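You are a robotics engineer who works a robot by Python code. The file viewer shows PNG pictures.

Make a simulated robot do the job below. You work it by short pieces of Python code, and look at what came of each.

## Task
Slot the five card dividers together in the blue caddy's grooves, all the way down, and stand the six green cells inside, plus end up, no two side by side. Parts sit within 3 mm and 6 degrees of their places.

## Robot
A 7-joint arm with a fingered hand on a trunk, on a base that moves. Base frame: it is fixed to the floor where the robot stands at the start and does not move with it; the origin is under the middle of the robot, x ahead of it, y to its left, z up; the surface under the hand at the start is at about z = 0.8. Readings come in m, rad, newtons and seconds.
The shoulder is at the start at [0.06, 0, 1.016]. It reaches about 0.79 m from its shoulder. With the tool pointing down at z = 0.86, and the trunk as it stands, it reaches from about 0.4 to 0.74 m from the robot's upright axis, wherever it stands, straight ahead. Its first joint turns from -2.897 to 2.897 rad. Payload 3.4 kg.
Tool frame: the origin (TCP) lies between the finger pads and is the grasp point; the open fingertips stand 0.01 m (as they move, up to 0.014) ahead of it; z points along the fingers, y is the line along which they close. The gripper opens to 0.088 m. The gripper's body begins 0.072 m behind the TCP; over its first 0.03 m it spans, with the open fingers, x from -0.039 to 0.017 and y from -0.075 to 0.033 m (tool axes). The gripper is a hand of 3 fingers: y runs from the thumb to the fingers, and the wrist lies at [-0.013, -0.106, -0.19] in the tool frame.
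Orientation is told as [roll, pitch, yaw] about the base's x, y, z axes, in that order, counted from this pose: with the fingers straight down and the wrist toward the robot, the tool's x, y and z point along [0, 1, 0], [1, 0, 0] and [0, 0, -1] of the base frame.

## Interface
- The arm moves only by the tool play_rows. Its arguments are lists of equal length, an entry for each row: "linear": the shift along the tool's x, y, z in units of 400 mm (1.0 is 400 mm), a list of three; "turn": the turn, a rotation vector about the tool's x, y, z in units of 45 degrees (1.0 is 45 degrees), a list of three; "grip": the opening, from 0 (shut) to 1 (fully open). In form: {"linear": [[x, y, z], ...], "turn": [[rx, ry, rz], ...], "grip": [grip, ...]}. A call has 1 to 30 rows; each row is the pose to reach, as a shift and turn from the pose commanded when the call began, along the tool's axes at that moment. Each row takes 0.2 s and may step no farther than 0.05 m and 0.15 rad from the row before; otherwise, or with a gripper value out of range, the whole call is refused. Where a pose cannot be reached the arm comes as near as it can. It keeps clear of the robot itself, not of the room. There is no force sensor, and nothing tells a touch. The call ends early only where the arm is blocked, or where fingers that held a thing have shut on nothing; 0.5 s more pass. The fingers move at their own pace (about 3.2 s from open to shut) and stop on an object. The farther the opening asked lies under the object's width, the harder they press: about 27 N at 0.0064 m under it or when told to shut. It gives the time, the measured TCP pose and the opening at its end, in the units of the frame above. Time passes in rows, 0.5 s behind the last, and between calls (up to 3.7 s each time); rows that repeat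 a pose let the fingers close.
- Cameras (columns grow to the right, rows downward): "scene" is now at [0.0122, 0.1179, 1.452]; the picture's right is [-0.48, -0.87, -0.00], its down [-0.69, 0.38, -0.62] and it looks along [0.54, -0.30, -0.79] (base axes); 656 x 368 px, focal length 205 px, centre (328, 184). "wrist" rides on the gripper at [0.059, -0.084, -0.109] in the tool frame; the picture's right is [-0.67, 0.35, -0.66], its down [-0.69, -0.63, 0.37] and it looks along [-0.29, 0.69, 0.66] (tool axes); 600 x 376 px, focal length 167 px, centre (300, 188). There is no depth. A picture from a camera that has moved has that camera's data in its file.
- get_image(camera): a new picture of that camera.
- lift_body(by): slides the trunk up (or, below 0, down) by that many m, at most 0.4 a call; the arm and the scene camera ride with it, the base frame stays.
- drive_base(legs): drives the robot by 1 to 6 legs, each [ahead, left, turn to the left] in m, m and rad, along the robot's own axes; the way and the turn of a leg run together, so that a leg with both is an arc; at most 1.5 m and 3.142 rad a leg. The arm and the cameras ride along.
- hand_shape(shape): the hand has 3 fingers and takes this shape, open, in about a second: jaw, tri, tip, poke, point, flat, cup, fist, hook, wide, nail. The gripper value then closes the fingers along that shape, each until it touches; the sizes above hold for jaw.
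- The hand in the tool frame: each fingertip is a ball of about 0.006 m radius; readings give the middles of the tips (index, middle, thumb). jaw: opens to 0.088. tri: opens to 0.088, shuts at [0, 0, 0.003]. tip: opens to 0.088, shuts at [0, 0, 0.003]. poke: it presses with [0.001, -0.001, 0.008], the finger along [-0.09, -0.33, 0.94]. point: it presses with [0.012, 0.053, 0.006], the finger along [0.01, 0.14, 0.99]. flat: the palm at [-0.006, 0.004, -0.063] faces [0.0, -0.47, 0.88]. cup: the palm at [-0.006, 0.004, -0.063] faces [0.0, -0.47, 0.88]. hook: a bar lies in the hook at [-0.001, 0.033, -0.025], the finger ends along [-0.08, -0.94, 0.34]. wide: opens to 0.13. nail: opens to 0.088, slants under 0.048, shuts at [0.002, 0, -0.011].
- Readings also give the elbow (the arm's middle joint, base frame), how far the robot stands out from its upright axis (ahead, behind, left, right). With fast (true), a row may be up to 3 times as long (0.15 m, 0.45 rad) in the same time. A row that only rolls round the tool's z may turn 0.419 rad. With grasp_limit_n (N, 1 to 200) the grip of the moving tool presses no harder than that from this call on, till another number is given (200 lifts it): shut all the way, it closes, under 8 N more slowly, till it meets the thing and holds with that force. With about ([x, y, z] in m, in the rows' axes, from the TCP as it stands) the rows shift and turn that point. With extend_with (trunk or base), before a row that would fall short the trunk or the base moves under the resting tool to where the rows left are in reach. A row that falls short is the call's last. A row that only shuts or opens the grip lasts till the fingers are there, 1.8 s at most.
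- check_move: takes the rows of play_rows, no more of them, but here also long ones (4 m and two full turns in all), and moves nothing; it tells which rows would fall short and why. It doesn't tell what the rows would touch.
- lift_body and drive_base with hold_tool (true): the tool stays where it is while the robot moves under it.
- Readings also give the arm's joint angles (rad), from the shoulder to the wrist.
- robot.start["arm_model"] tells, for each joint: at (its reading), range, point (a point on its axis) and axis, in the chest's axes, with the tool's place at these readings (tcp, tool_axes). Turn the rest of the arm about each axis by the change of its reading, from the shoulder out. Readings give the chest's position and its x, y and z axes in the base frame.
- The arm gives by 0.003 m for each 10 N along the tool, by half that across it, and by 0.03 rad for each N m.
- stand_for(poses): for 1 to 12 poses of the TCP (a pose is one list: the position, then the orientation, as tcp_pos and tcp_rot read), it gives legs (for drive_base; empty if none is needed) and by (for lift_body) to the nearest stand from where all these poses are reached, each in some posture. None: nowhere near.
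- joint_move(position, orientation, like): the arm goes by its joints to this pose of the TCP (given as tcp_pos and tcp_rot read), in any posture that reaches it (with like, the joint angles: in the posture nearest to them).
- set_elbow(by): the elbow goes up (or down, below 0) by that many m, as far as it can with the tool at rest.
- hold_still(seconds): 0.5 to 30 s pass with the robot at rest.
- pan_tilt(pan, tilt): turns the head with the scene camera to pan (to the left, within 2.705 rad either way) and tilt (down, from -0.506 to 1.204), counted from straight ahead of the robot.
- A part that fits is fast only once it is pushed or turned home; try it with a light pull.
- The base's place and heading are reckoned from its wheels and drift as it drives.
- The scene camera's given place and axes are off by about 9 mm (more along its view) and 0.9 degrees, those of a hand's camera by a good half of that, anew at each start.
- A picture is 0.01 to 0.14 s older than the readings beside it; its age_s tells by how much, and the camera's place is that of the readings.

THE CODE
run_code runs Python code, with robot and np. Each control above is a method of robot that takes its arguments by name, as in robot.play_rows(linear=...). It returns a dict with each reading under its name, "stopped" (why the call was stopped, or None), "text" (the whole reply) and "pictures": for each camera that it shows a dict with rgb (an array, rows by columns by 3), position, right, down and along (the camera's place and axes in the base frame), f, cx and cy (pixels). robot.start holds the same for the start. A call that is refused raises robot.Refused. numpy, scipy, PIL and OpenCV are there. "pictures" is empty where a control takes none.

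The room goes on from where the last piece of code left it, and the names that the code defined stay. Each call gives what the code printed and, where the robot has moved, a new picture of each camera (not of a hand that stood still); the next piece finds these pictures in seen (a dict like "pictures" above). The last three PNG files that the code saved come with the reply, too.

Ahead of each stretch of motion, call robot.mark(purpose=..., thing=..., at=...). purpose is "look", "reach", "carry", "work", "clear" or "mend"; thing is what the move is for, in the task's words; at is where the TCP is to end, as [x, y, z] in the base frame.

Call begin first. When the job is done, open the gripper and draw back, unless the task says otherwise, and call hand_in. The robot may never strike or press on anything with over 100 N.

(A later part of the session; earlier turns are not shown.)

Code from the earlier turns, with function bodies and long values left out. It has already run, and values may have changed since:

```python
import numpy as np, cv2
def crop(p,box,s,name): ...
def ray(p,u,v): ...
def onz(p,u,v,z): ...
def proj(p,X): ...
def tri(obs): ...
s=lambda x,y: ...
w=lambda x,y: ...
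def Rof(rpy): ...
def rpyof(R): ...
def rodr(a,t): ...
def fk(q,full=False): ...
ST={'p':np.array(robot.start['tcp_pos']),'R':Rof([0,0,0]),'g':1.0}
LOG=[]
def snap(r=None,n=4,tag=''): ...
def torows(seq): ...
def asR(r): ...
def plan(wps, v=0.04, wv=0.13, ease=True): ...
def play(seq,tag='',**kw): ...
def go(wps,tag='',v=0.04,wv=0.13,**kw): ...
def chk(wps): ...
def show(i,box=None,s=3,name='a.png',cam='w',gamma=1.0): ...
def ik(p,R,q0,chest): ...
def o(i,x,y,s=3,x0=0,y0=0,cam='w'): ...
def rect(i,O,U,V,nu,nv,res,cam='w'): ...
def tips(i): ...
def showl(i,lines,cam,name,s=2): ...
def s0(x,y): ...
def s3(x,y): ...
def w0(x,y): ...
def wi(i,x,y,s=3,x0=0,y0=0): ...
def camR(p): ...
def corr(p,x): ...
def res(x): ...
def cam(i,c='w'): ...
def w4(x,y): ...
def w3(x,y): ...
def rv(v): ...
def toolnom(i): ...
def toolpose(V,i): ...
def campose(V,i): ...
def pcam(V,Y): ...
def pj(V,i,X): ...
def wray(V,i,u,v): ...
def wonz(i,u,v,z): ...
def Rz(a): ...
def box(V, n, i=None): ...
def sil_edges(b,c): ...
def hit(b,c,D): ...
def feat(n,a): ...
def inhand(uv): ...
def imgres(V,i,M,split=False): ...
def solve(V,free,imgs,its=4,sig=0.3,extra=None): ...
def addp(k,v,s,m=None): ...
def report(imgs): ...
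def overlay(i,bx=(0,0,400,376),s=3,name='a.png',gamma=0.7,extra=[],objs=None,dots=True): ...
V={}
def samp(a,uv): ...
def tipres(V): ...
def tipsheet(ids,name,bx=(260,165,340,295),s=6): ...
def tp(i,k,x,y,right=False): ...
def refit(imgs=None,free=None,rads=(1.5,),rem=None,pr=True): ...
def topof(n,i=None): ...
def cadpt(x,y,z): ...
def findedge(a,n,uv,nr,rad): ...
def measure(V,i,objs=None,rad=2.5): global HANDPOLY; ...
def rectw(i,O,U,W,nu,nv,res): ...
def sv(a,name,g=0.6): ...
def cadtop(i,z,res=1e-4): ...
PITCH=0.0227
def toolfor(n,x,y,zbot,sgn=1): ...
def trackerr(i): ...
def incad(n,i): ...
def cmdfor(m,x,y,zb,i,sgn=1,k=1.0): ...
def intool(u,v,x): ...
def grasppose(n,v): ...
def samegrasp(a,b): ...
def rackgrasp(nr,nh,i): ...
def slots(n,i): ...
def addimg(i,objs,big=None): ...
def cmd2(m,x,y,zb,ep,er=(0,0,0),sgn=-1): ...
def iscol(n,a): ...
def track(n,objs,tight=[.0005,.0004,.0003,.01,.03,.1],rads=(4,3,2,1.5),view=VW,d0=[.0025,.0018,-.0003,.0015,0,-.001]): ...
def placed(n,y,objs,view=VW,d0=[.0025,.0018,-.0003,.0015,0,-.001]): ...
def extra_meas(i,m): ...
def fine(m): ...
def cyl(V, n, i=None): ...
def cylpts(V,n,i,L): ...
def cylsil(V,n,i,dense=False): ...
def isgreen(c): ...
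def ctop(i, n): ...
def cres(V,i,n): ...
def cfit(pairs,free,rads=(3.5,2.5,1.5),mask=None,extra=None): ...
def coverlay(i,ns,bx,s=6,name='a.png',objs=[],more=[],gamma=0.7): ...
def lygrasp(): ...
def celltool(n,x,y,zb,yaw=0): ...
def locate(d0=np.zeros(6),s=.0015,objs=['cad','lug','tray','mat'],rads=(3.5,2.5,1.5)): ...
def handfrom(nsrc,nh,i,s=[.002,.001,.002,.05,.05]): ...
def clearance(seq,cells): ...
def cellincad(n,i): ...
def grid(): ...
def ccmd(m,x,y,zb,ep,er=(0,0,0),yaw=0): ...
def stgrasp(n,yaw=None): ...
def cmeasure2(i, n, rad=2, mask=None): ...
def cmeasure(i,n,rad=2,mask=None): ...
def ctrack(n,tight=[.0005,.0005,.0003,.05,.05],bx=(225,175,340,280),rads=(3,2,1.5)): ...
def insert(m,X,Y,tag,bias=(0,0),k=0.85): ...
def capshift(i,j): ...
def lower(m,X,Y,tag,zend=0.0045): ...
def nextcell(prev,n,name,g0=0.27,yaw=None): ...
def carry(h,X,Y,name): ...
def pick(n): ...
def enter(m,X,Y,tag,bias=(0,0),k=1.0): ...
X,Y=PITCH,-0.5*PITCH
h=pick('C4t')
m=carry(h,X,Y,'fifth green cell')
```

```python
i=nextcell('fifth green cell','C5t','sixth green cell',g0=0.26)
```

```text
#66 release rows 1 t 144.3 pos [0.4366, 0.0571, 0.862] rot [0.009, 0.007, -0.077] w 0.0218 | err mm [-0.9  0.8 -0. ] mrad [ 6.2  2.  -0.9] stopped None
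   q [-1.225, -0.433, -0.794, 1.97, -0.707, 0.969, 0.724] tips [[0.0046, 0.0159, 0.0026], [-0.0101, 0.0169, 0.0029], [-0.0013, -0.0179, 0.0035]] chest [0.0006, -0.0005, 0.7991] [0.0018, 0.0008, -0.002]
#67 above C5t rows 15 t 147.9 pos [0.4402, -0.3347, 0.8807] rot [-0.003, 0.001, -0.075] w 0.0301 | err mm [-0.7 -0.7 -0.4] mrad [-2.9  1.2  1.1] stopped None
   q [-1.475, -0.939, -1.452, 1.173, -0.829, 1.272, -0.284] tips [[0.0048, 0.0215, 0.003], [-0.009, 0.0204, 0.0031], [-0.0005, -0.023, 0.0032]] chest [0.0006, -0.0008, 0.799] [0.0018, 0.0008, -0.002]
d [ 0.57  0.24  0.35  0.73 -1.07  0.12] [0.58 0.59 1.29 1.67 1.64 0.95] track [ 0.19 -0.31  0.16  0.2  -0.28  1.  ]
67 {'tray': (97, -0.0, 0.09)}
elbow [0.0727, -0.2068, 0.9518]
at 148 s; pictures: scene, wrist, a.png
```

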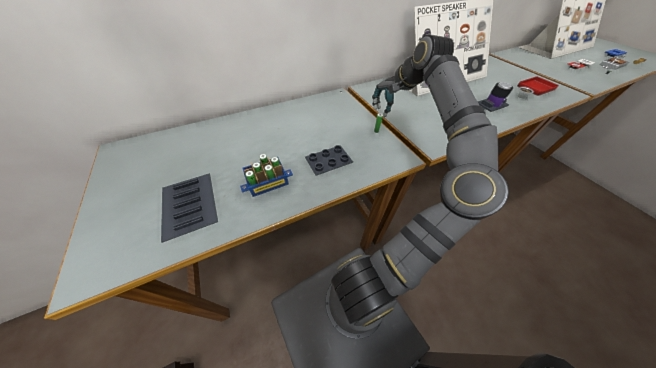

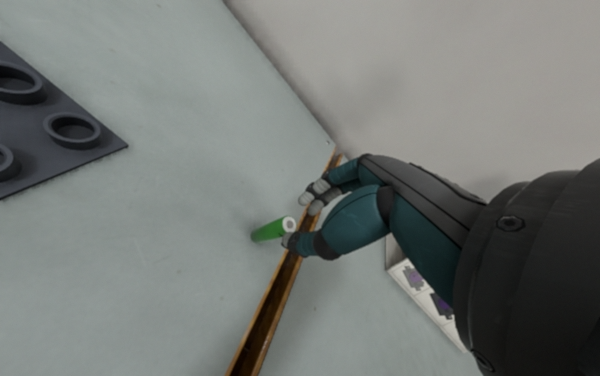

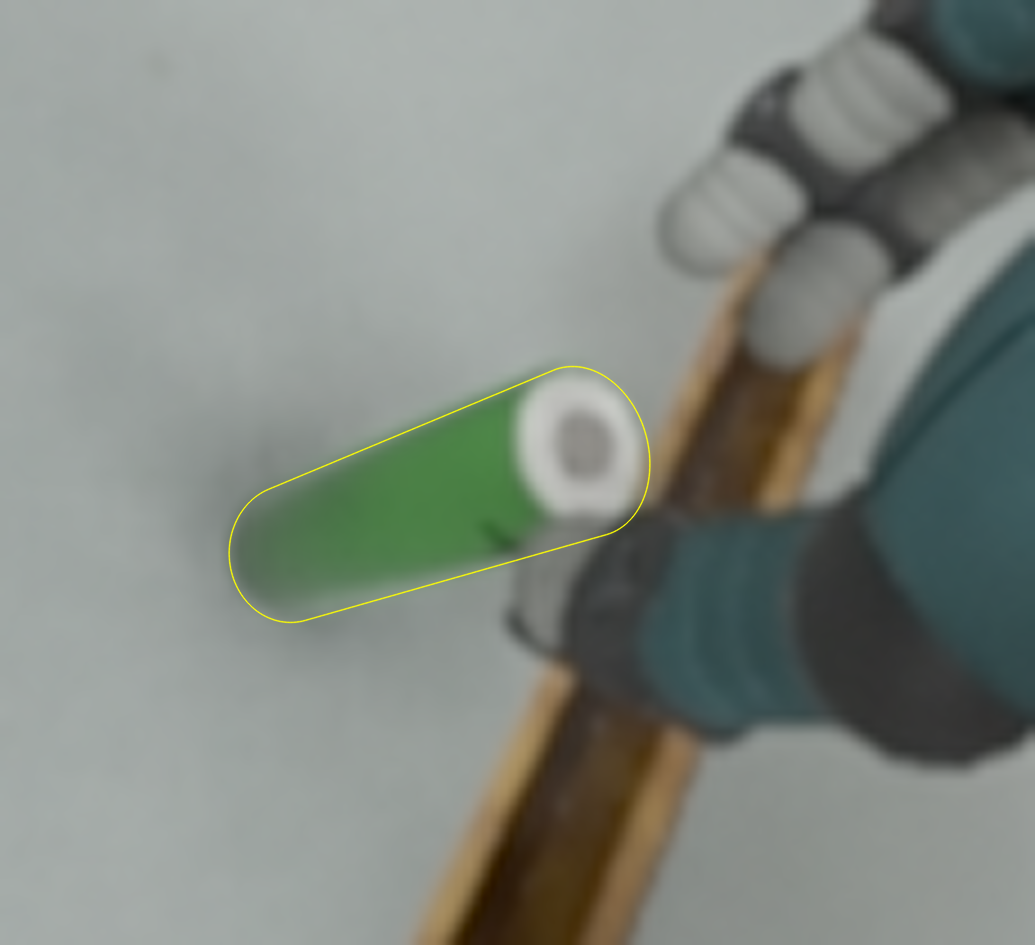

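```python
X,Y=PITCH,1.5*PITCH
h=pick('C5t');V[h][3]=-0.015;m=carry(h,X,Y,'sixth green cell')
```

```text
#68 grasp C5t rows 4 t 150.4 pos [0.4403, -0.3331, 0.8596] rot [-0.003, 0.0, -0.075] w 0.0112 | err mm [-0.5  0.7  1. ] mrad [-3.   0.2  1.1] stopped None
   q [-1.428, -0.96, -1.459, 1.267, -0.838, 1.208, -0.267] tips [[0.0056, 0.0107, 0.0024], [-0.0092, 0.0112, 0.0039], [0.0, -0.0131, 0.0028]] chest [0.0006, -0.0008, 0.799] [0.0018, 0.0008, -0.002]
d [ 0.21 -0.22 -0.05  0.91 -2.02  0.8 ] [0.37 0.36 0.67 1.62 1.6  0.96] track [-0.19  0.71  0.75 -0.07 -2.49  1.08]
68 {'tray': (98, -0.0, 0.1)}
before [ 0.06 -2.41  4.25 -0.12  2.49]
[ 0.0005 -0.0013  0.0043 -0.0001  0.0025]
#69 C5h above caddy rows 19 t 154.6 pos [0.4395, 0.102, 0.9183] rot [0.015, -0.003, -0.073] w 0.0102 | err mm [-1.8  0.8 -0.5] mrad [-0.  -0.5  3.1] stopped None
   q [-1.314, -0.325, -0.764, 1.738, -0.62, 1.117, 0.719] tips [[0.0056, 0.0107, 0.0024], [-0.0089, 0.0108, 0.0037], [0.0, -0.0131, 0.0028]] chest [0.0001, 0.0009, 0.7979] [0.0018, 0.0008, -0.002]
d [ 0.44  0.11  0.56  0.46 -0.   -0.1 ] [0.12 0.07 0.06 0.39 0.95 0.24] track [-1.17  1.2  -0.33  2.38 -1.25  2.97]
69 {'cad': (41, -0.08, 0.17), 'lug': (15, -0.12, 0.18), 'tray': (57, 0.03, 0.11), 'mat': (165, -0.01, 0.09)}
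C5h69 [  0.46  -1.41   4.28 -13.64 -14.51] [0.43 0.28 0.3  5.37 7.86]
   C5h69 33 0.31
C5h69 bottom [22.88 34.41 59.1 ] top [ 21.72  34.16 123.31]
at 155 s; pictures: scene, wrist, c.png, a.png
```

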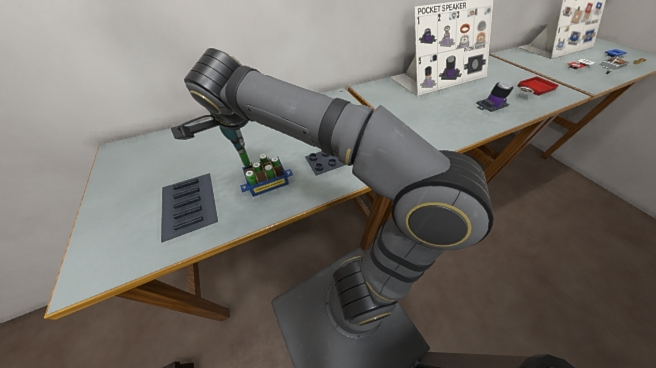

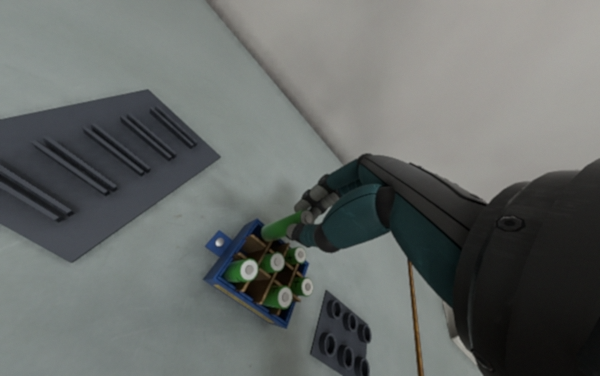

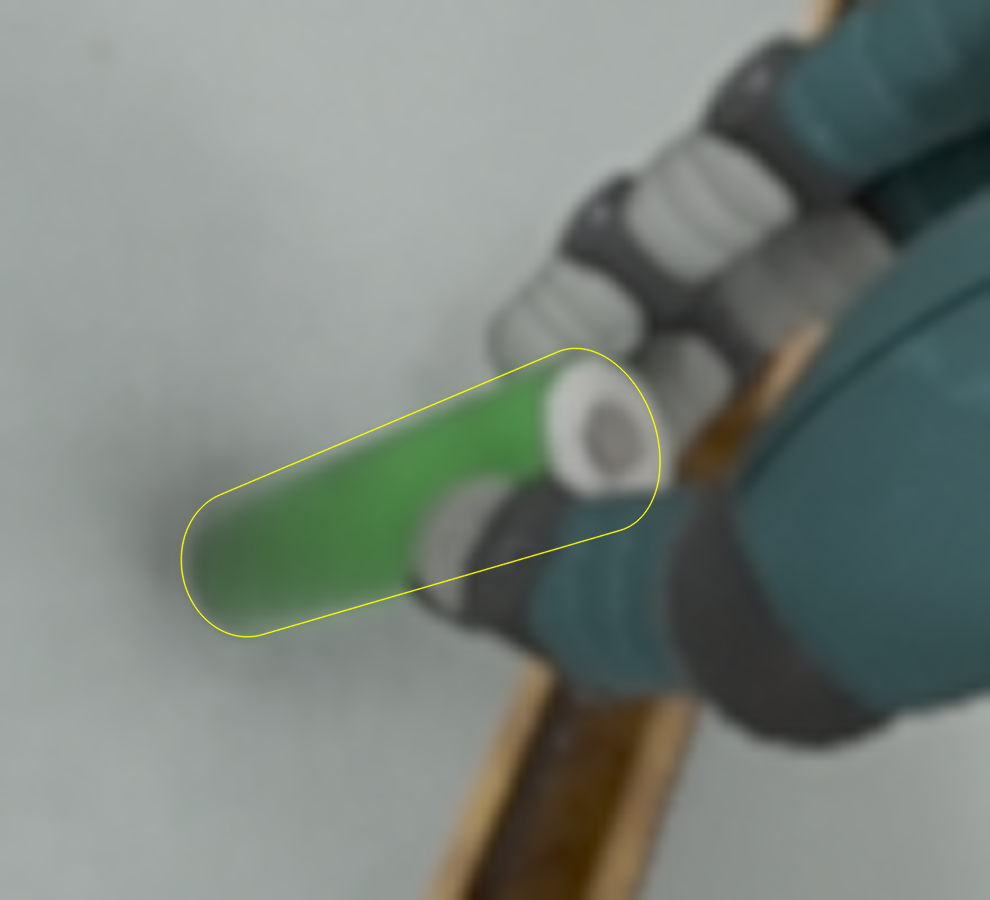

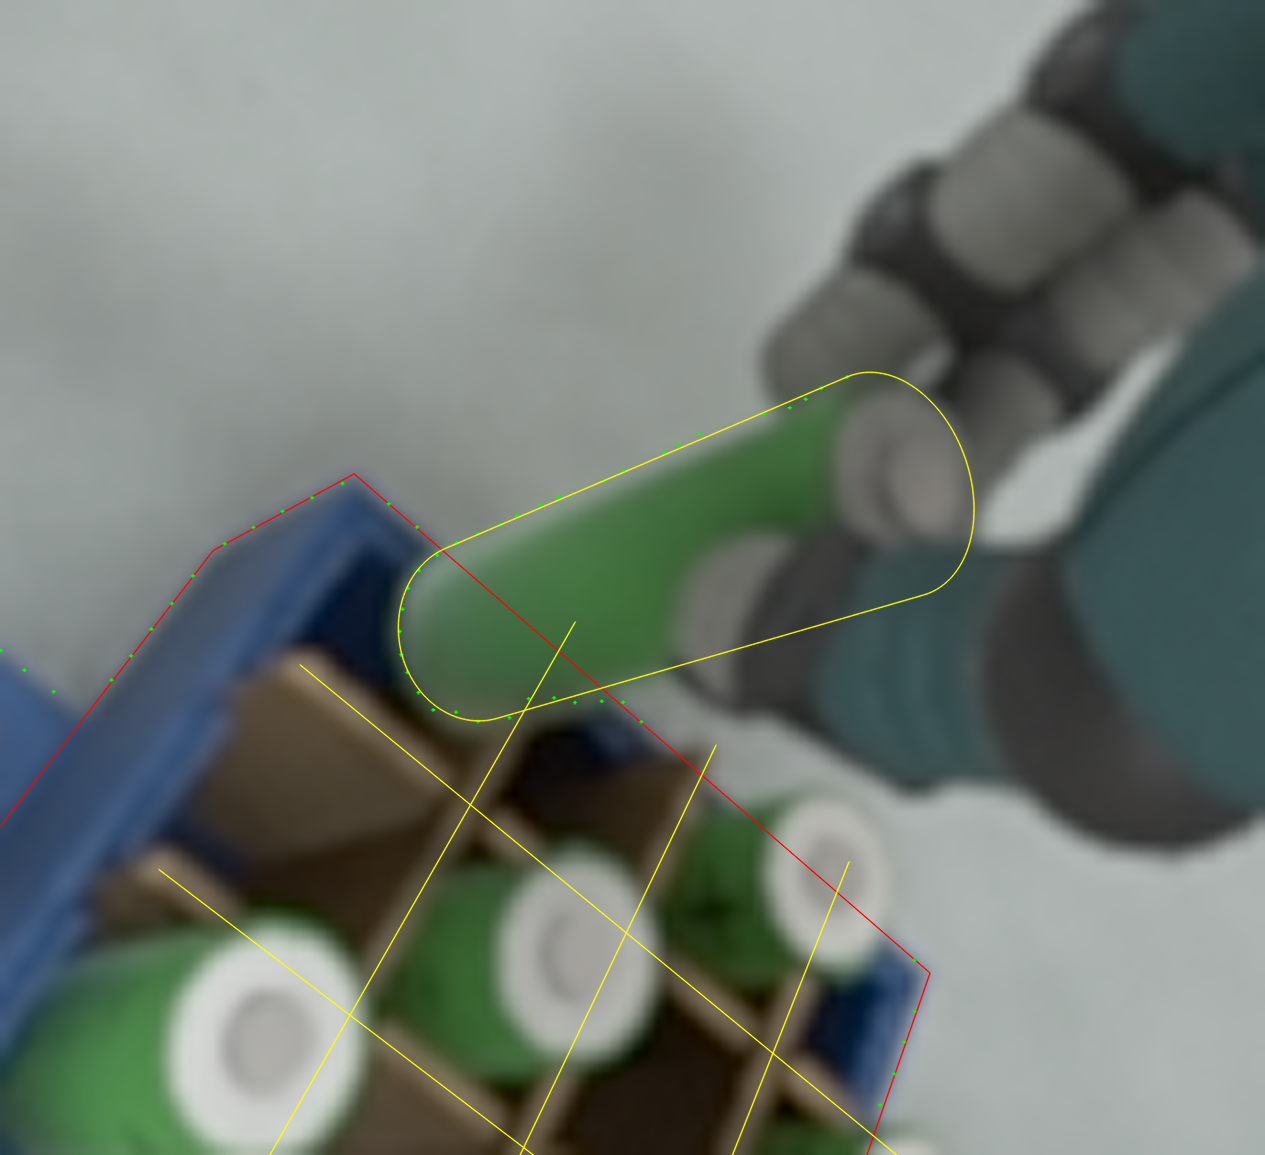

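```python
ok=enter(m,X,Y,'C5',bias=(0.0004,0.0003))
print(ok)
if ok: print(lower(m,X,Y,'C5',zend=0.004))
```

```text
C5h69 bottom [22.88 34.41 59.1 ] top [ 21.72  34.16 123.31]
#70 C5 entering rows 5 t 156.1 pos [0.4417, 0.1015, 0.904] rot [0.016, -0.003, -0.074] w 0.0095 | err mm [ 0.2  0.3 -1.7] mrad [ 1.  -0.6  2.1] stopped None
   q [-1.302, -0.325, -0.768, 1.782, -0.627, 1.073, 0.733] tips [[0.0056, 0.0107, 0.0024], [-0.0089, 0.0108, 0.0037], [0.0, -0.0131, 0.0028]] chest [0.0001, 0.0009, 0.7979] [0.0018, 0.0008, -0.002]
d [-0.53 -0.02  1.08  0.15  0.38  1.1 ] [0.11 0.06 0.05 0.36 0.91 0.24] track [ 0.48  0.91 -0.86  2.19 -0.7   3.08]
70 {'cad': (44, -0.07, 0.15), 'lug': (18, -0.12, 0.18), 'tray': (53, 0.01, 0.13), 'mat': (166, -0.01, 0.1)}
C5h69 bottom [24.74 34.17 45.48] top [ 23.62  33.94 109.68]
cap shift px 2.6645352591003757e-15
False
at 156 s; pictures: scene, wrist, a.png
```

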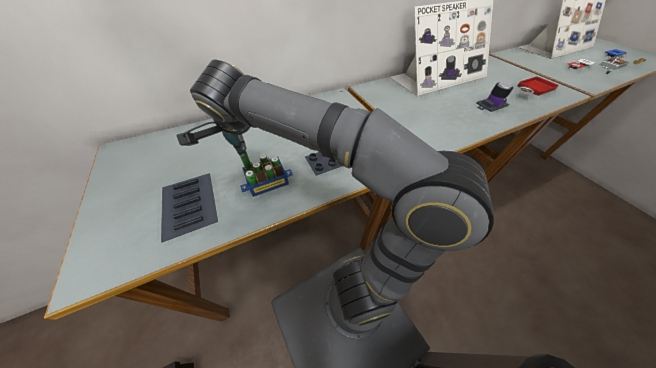

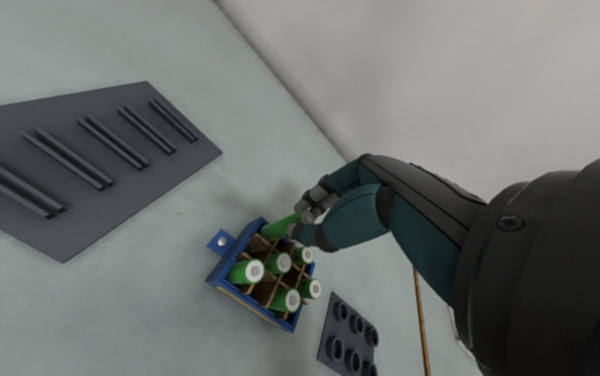

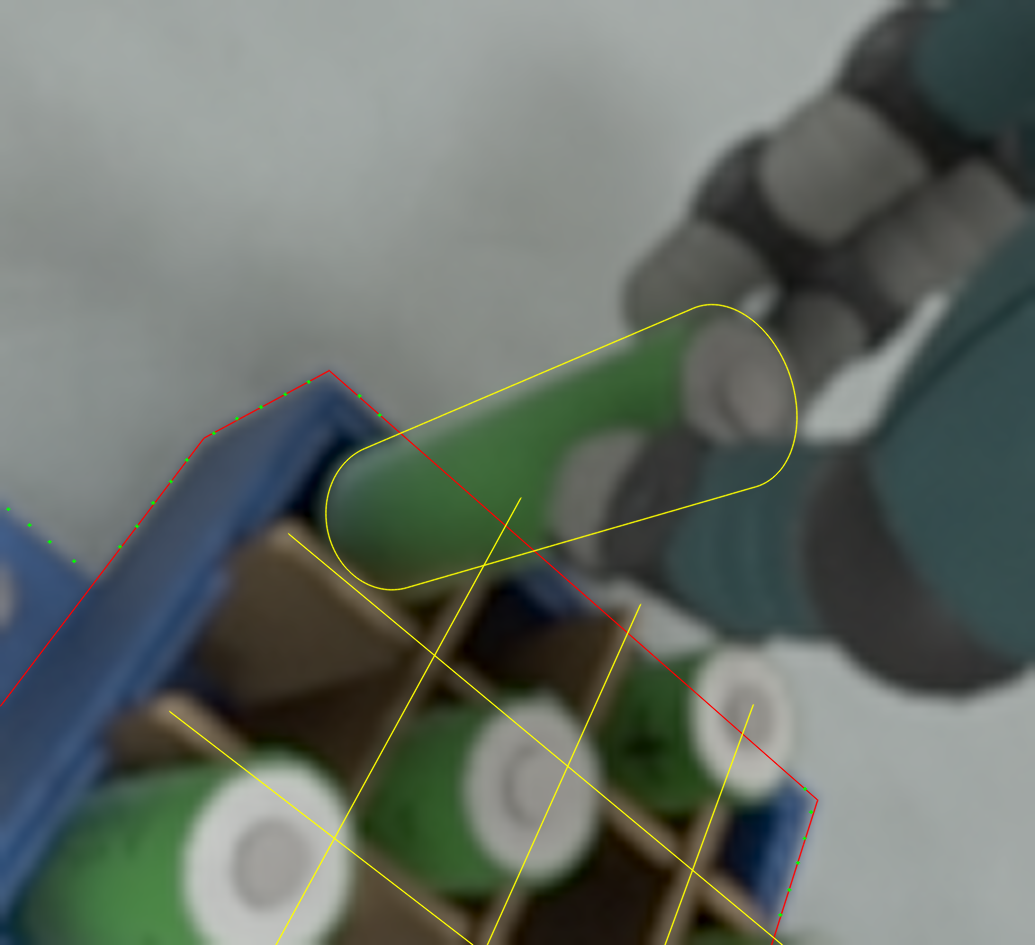

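```python
print(ST)
show(70,(235,195,335,275),10,'b.png')
```

```text
{'p': array([0.4415, 0.1012, 0.9057]), 'R': array([[ 0.076 ,  0.9971,  0.0036],
       [ 0.997 , -0.076 ,  0.0148],
       [ 0.015 ,  0.0025, -0.9999]]), 'g': 0.0}
at 156 s; pictures: b.png
```

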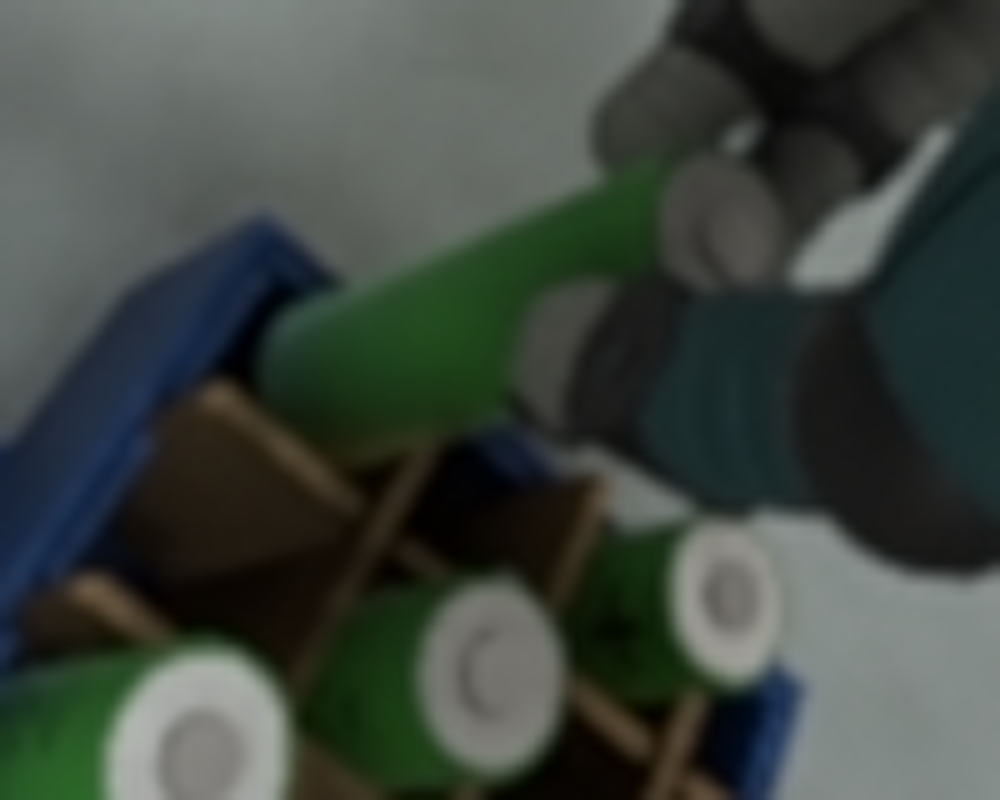

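```python
i=len(LOG)-1;b2,t2=cellincad(m,i);Rc=Rz(V['cad'][2]);p0=ST['p'].copy();R1=ST['R']
d=Rc@[0.9*(X-b2[0]),0.7*(Y-b2[1]),0];d2=Rc@[(X-0.5*(t2[0]+b2[0])),0.8*(Y-t2[1]),0]
zs=[0.043,0.040,0.036,0.028,0.02,0.012,0.007,0.004]
seq=[(p0+d+(d2-d)*min(1,max(0,j-2)/3)+[0,0,z-b2[2]],R1,0.0) for j,z in enumerate(zs)]
robot.mark(purpose='carry',thing='sixth green cell',at=[float(x) for x in seq[-1][0]])
r=play(seq,'C5 down')
j=locate(V['d%d'%i],s=0.0008,rads=(2.5,1.5));b,t=cellincad(m,j);cs=capshift(i,j);print('cap shift px',cs)
coverlay(j,[m],(215,150,365,300),8,'b.png',objs=['cad'],more=grid())
```

```text
C5h69 bottom [24.74 34.17 45.48] top [ 23.62  33.94 109.68]
#71 C5 down rows 8 t 158.0 pos [0.4412, 0.1023, 0.8647] rot [0.016, -0.001, -0.073] w 0.0087 | err mm [1.1 0.9 0.5] mrad [1.1 1.4 3.1] stopped None
   q [-1.258, -0.332, -0.752, 1.925, -0.663, 0.956, 0.798] tips [[0.0052, 0.0108, 0.0028], [-0.0104, 0.0101, 0.0032], [0.0, -0.0131, 0.0028]] chest [0.0001, 0.0009, 0.798] [0.0018, 0.0008, -0.002]
d [-0.02 -0.37 -0.34  0.72 -0.98 -0.48] [0.06 0.04 0.04 0.29 0.75 0.24] track [ 0.41  1.02 -0.06  2.44 -1.32  3.22]
71 {'cad': (47, -0.07, 0.16), 'lug': (19, -0.03, 0.08), 'tray': (48, 0.04, 0.13), 'mat': (173, -0.02, 0.1)}
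C5h69 bottom [23.22 34.38  4.8 ] top [22.06 34.13 69.  ]
cap shift px 2.6645352591003757e-15
at 158 s; pictures: scene, wrist, b.png
```

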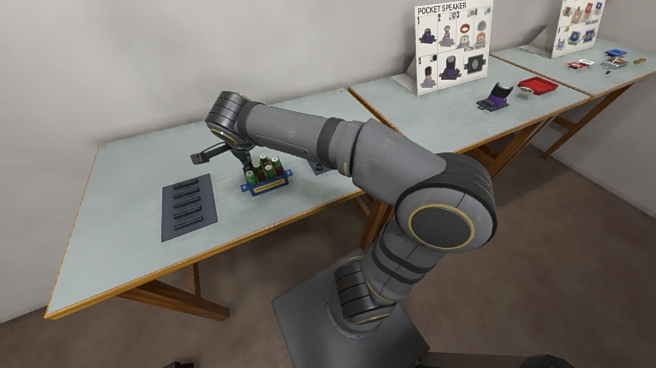

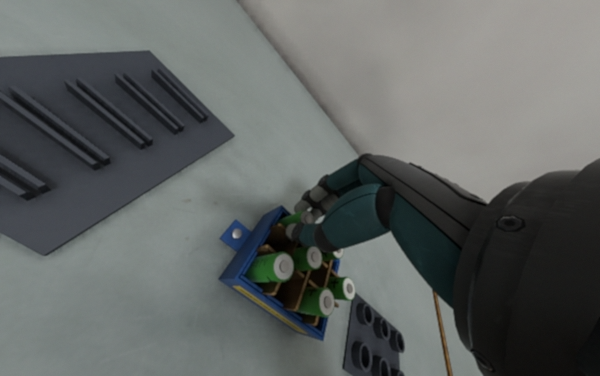

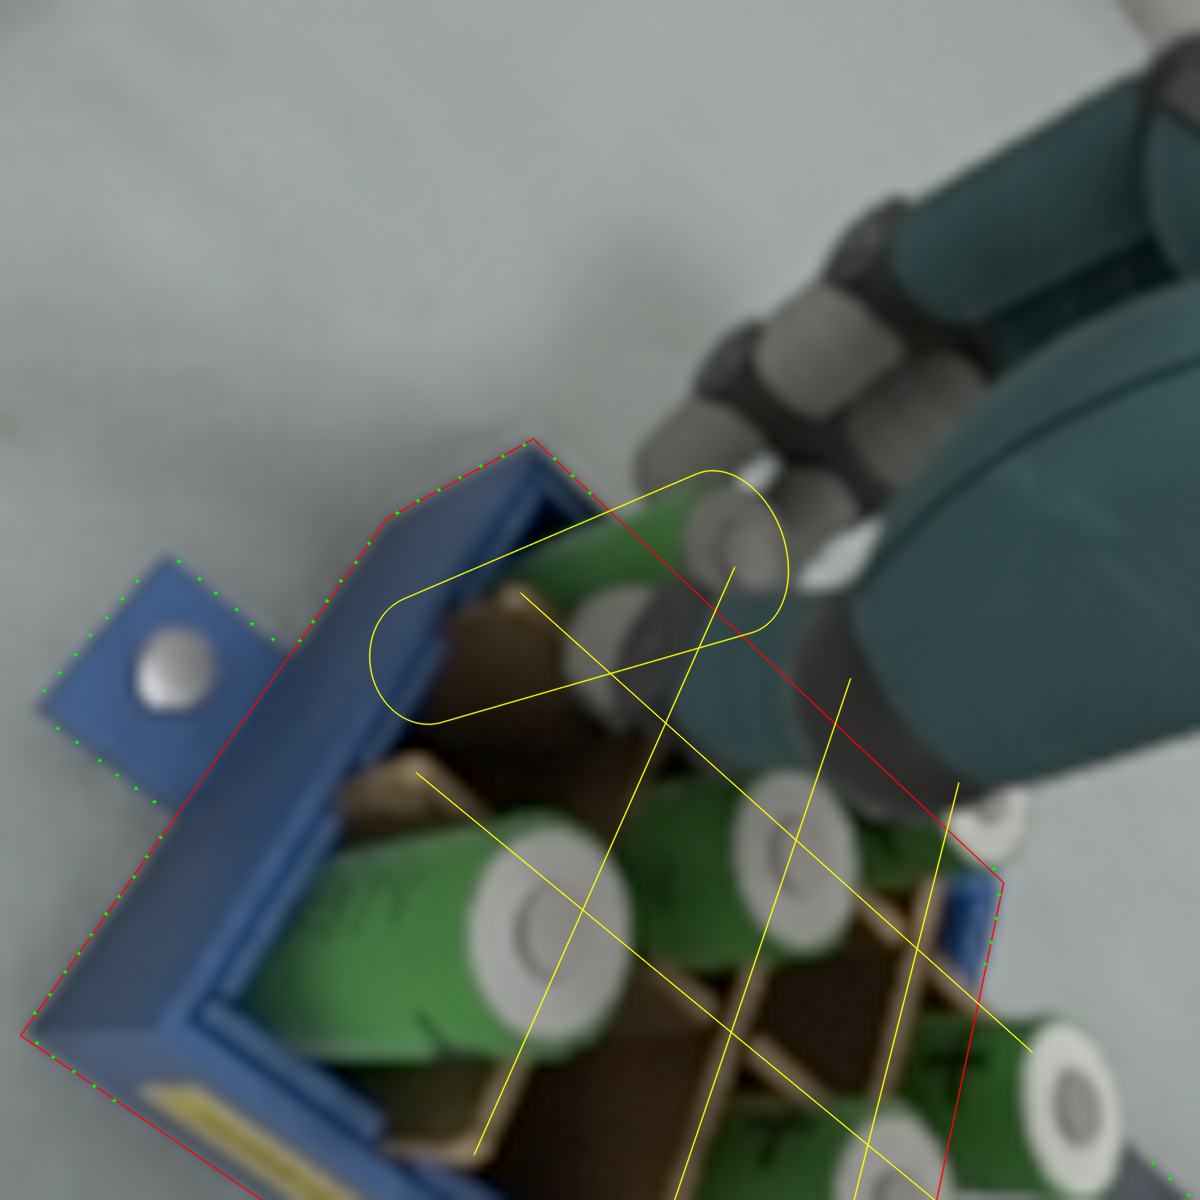

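```python
end=np.array([0.43,0.04,1.0])
robot.mark(purpose='clear',thing='sixth green cell',at=[float(x) for x in end])
r=play([(ST['p'],ST['R'],0.26)],'release')
show(len(LOG)-1,(215,150,365,300),7,'a.png')
```

```text
#72 release rows 1 t 159.3 pos [0.441, 0.1024, 0.8645] rot [0.015, -0.002, -0.072] w 0.0225 | err mm [0.9 1.  0.3] mrad [0.  0.5 4.1] stopped None
   q [-1.258, -0.332, -0.752, 1.925, -0.663, 0.956, 0.798] tips [[0.0051, 0.0167, 0.0038], [-0.0088, 0.017, 0.0031], [0.0, -0.0193, 0.0029]] chest [0.0001, 0.0009, 0.7979] [0.0018, 0.0008, -0.002]
at 159 s; pictures: scene, wrist, a.png
```

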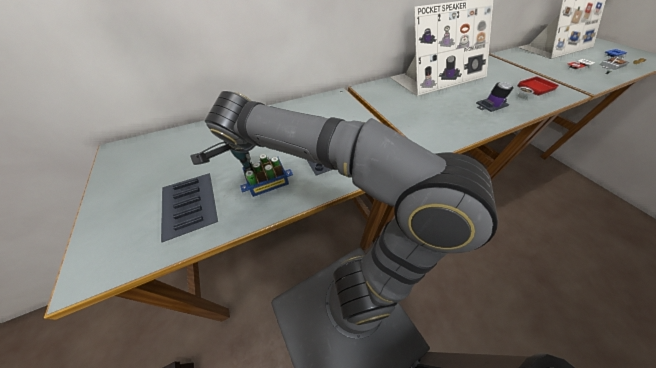

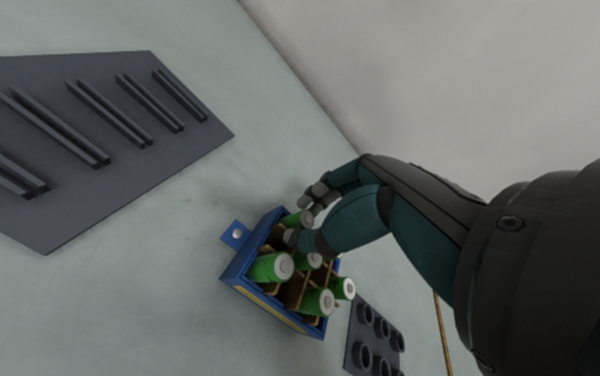

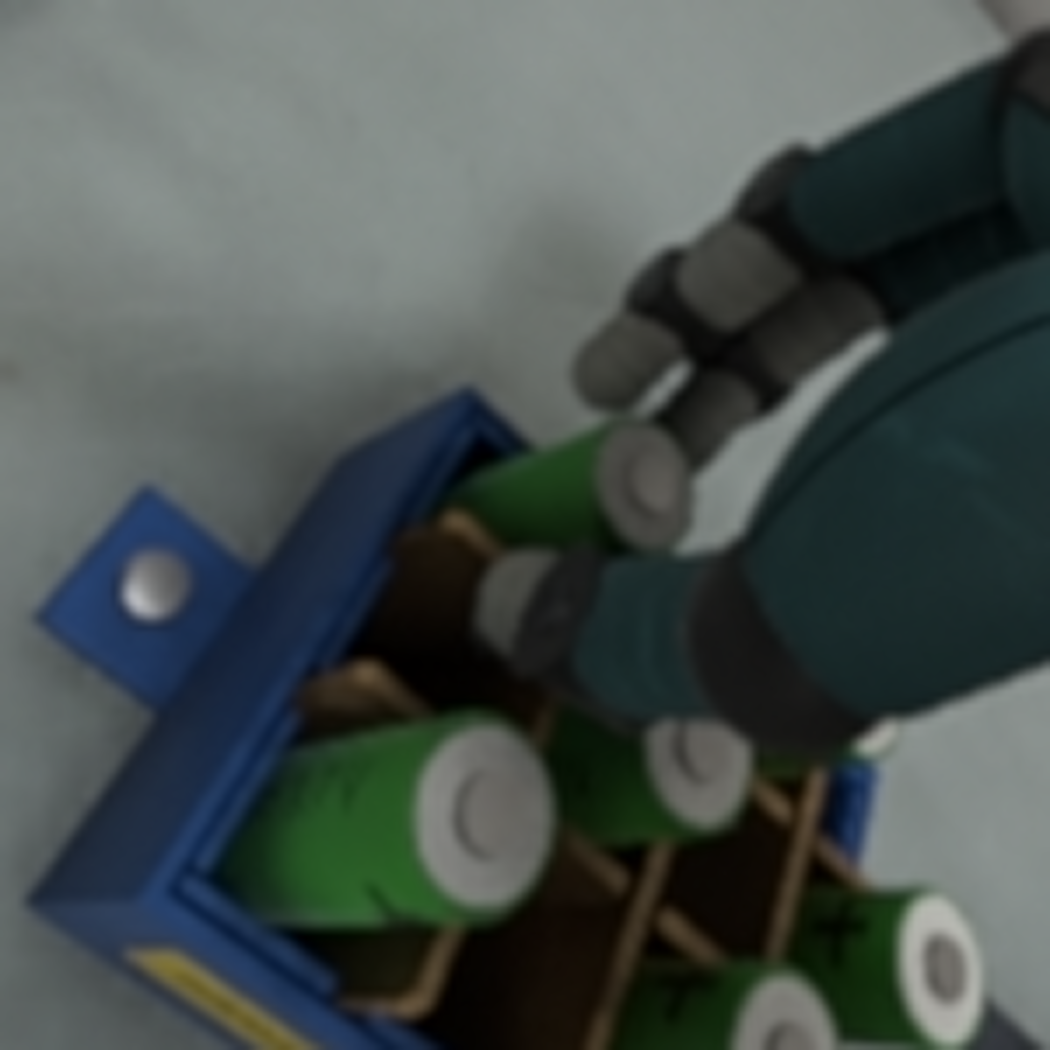

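```python
p=ST['p'].copy()
seq=plan([(p+[0,0,0.02],None,0.26,0.012),(p+[0,0,0.045],None,0.3,0.02),(end,None,1.0,0.016)])
for s_ in seq: print(np.round(s_[0],4),round(s_[2],2))
c=robot.check_move(**torows(seq));print(c['text'][:300])
r=play(seq,'draw back')
```

```text
[0.4401 0.1014 0.8697] 0.26
[0.4401 0.1014 0.8842] 0.26
[0.4401 0.1014 0.9061] 0.29
[0.4399 0.1002 0.9241] 0.39
[0.4391 0.0957 0.9412] 0.5
[0.4379 0.0882 0.9572] 0.61
[0.4362 0.0778 0.9718] 0.72
[0.4341 0.0648 0.9846] 0.83
[0.4315 0.0494 0.9952] 0.94
[0.43 0.04 1.  ] 1.0
every row is in reach
fingertips at the last pose, as now bent (base frame): [[0.446, 0.044, 0.996], [0.445, 0.03, 0.996], [0.41, 0.042, 0.996]]
#73 draw back rows 10 t 161.9 pos [0.4292, 0.0402, 1.0005] rot [0.017, -0.002, -0.072] w 0.0822 | err mm [-0.8  0.2  0.5] mrad [2.  0.3 4.1] stopped None
   q [-1.314, -0.377, -0.808, 1.468, -0.585, 1.347, 0.497] tips [[0.0054, 0.0478, 0.0029], [-0.0102, 0.0499, 0.0041], [-0.0004, -0.0497, 0.0015]] chest [0.0001, 0.0009, 0.7983] [0.0018, 0.0008, -0.002]
at 162 s; pictures: scene, wrist
```

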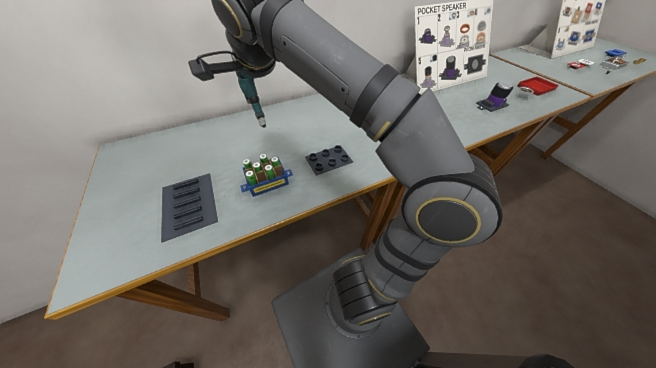

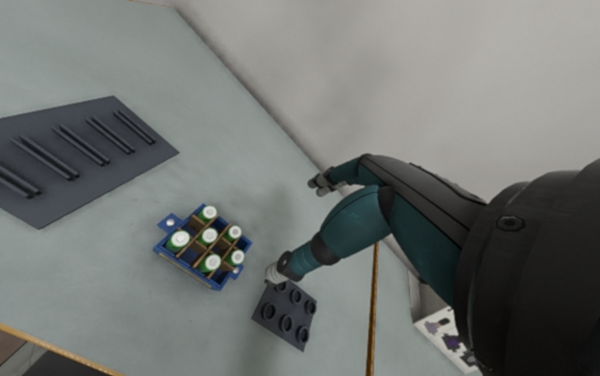

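```python
i=locate()
cells=[(-1,1.5),(-1,-0.5),(0,0.5),(0,-1.5),(1,-0.5),(1,1.5)]
th=np.linspace(0,2*np.pi,40)
g=grid();print(type(g),np.shape(g[0]))
rings=[np.array([cadpt(a*PITCH+0.009*np.cos(u),b*PITCH+0.009*np.sin(u),0.0684) for u in th]) for a,b in cells]
overlay(i,(145,195,265,300),10,'a.png',objs=['cad'],extra=list(g)+rings)
show(i,(145,195,265,300),10,'b.png')
from PIL import Image
im=Image.fromarray(seen['scene']['rgb']).crop((225,135,365,210)).resize((1260,675),Image.BICUBIC);im.save('c.png')
```

```text
d [-0.03  0.8  -0.39 -0.28  0.68 -0.9 ] [0.24 0.14 0.11 0.54 1.18 0.25] track [ 0.25  1.28 -0.38  2.81 -0.63  3.11]
73 {'cad': (33, 0.05, 0.17), 'lug': (22, -0.1, 0.17), 'tray': (55, -0.0, 0.1), 'mat': (129, -0.01, 0.08)}
<class 'list'> (2, 3)
at 162 s; pictures: a.png, b.png, c.png
```

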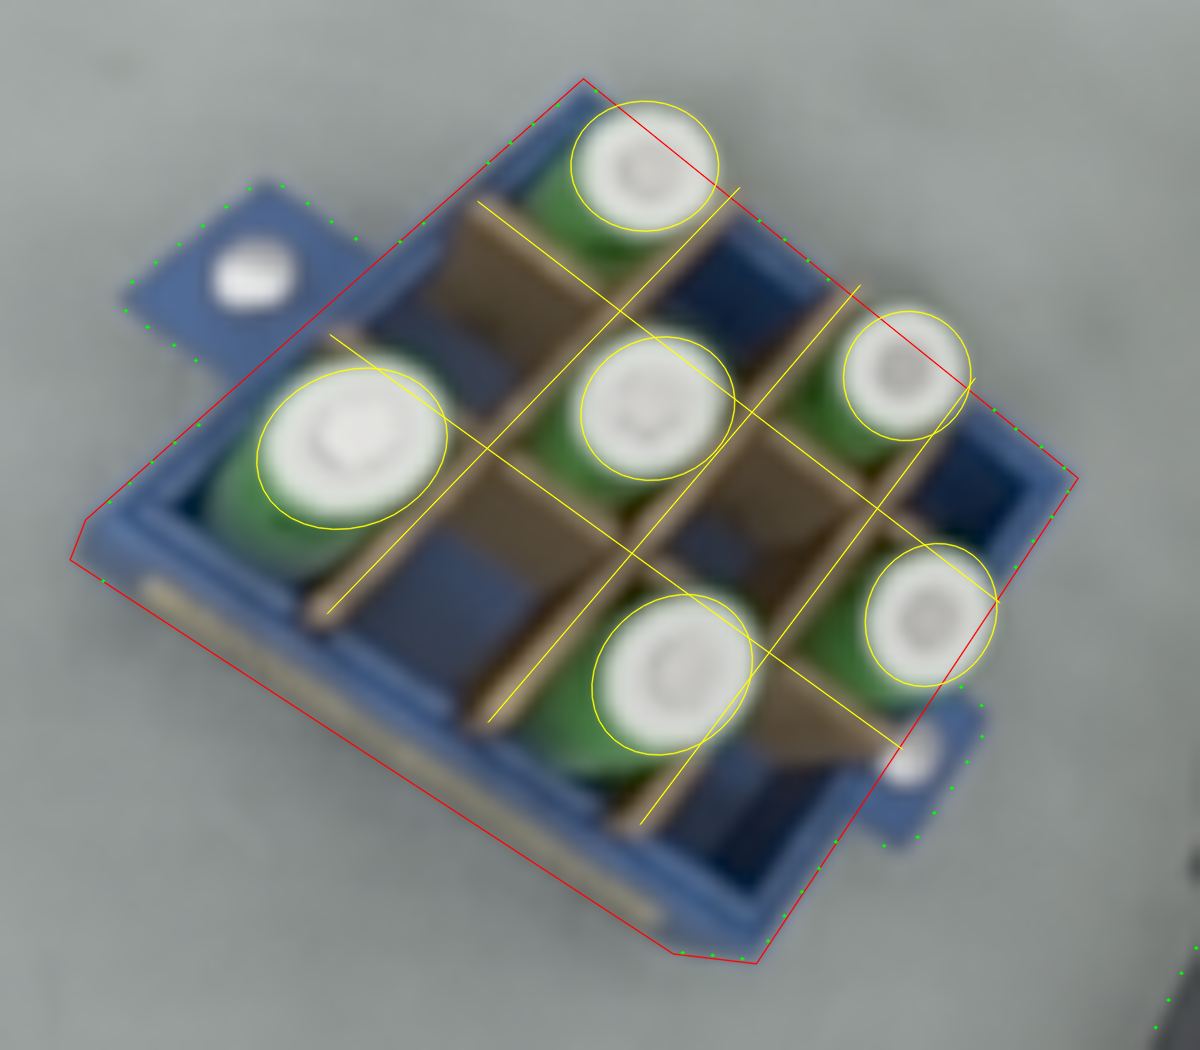

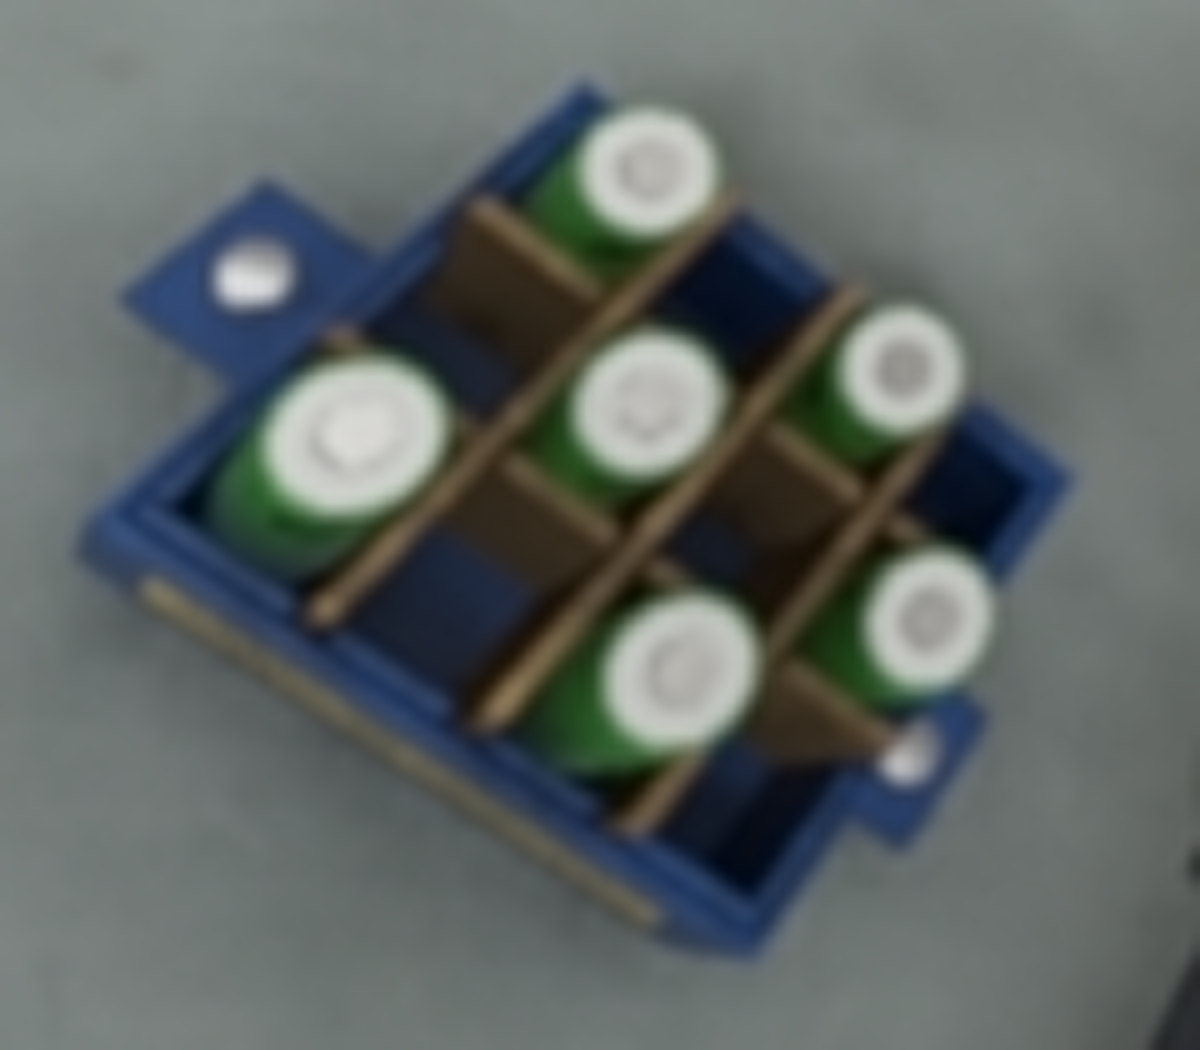

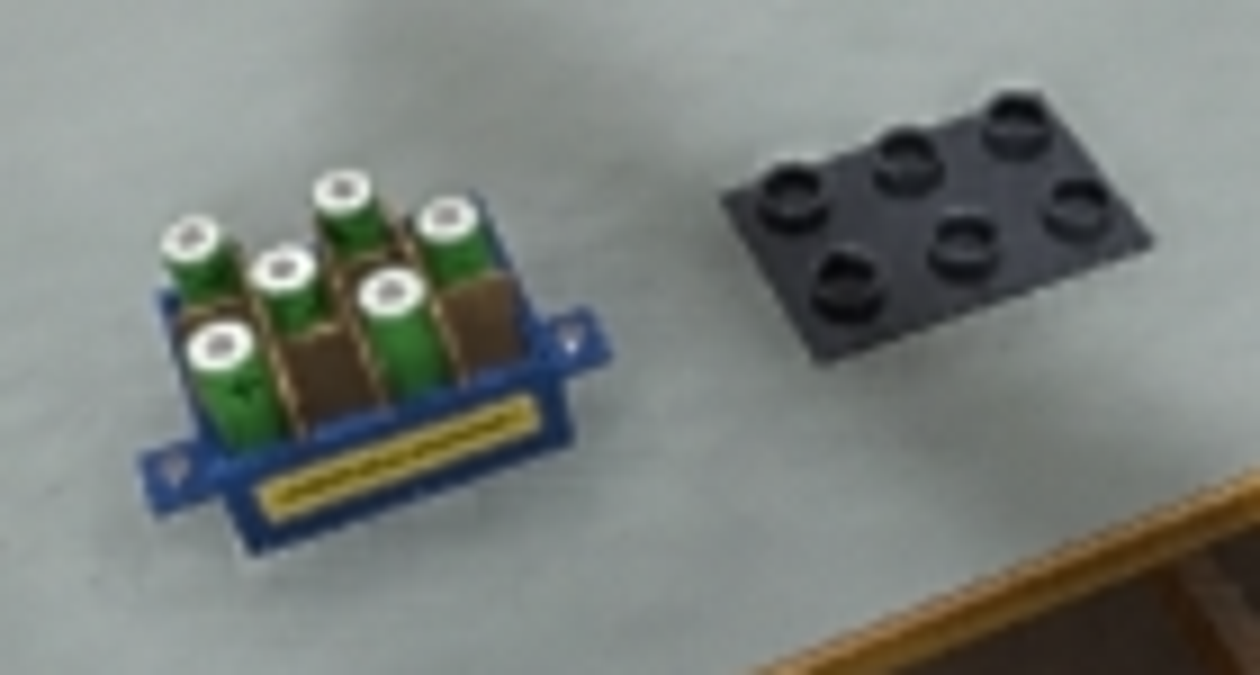

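Request:
hand_in()

```text
Handed in.
```

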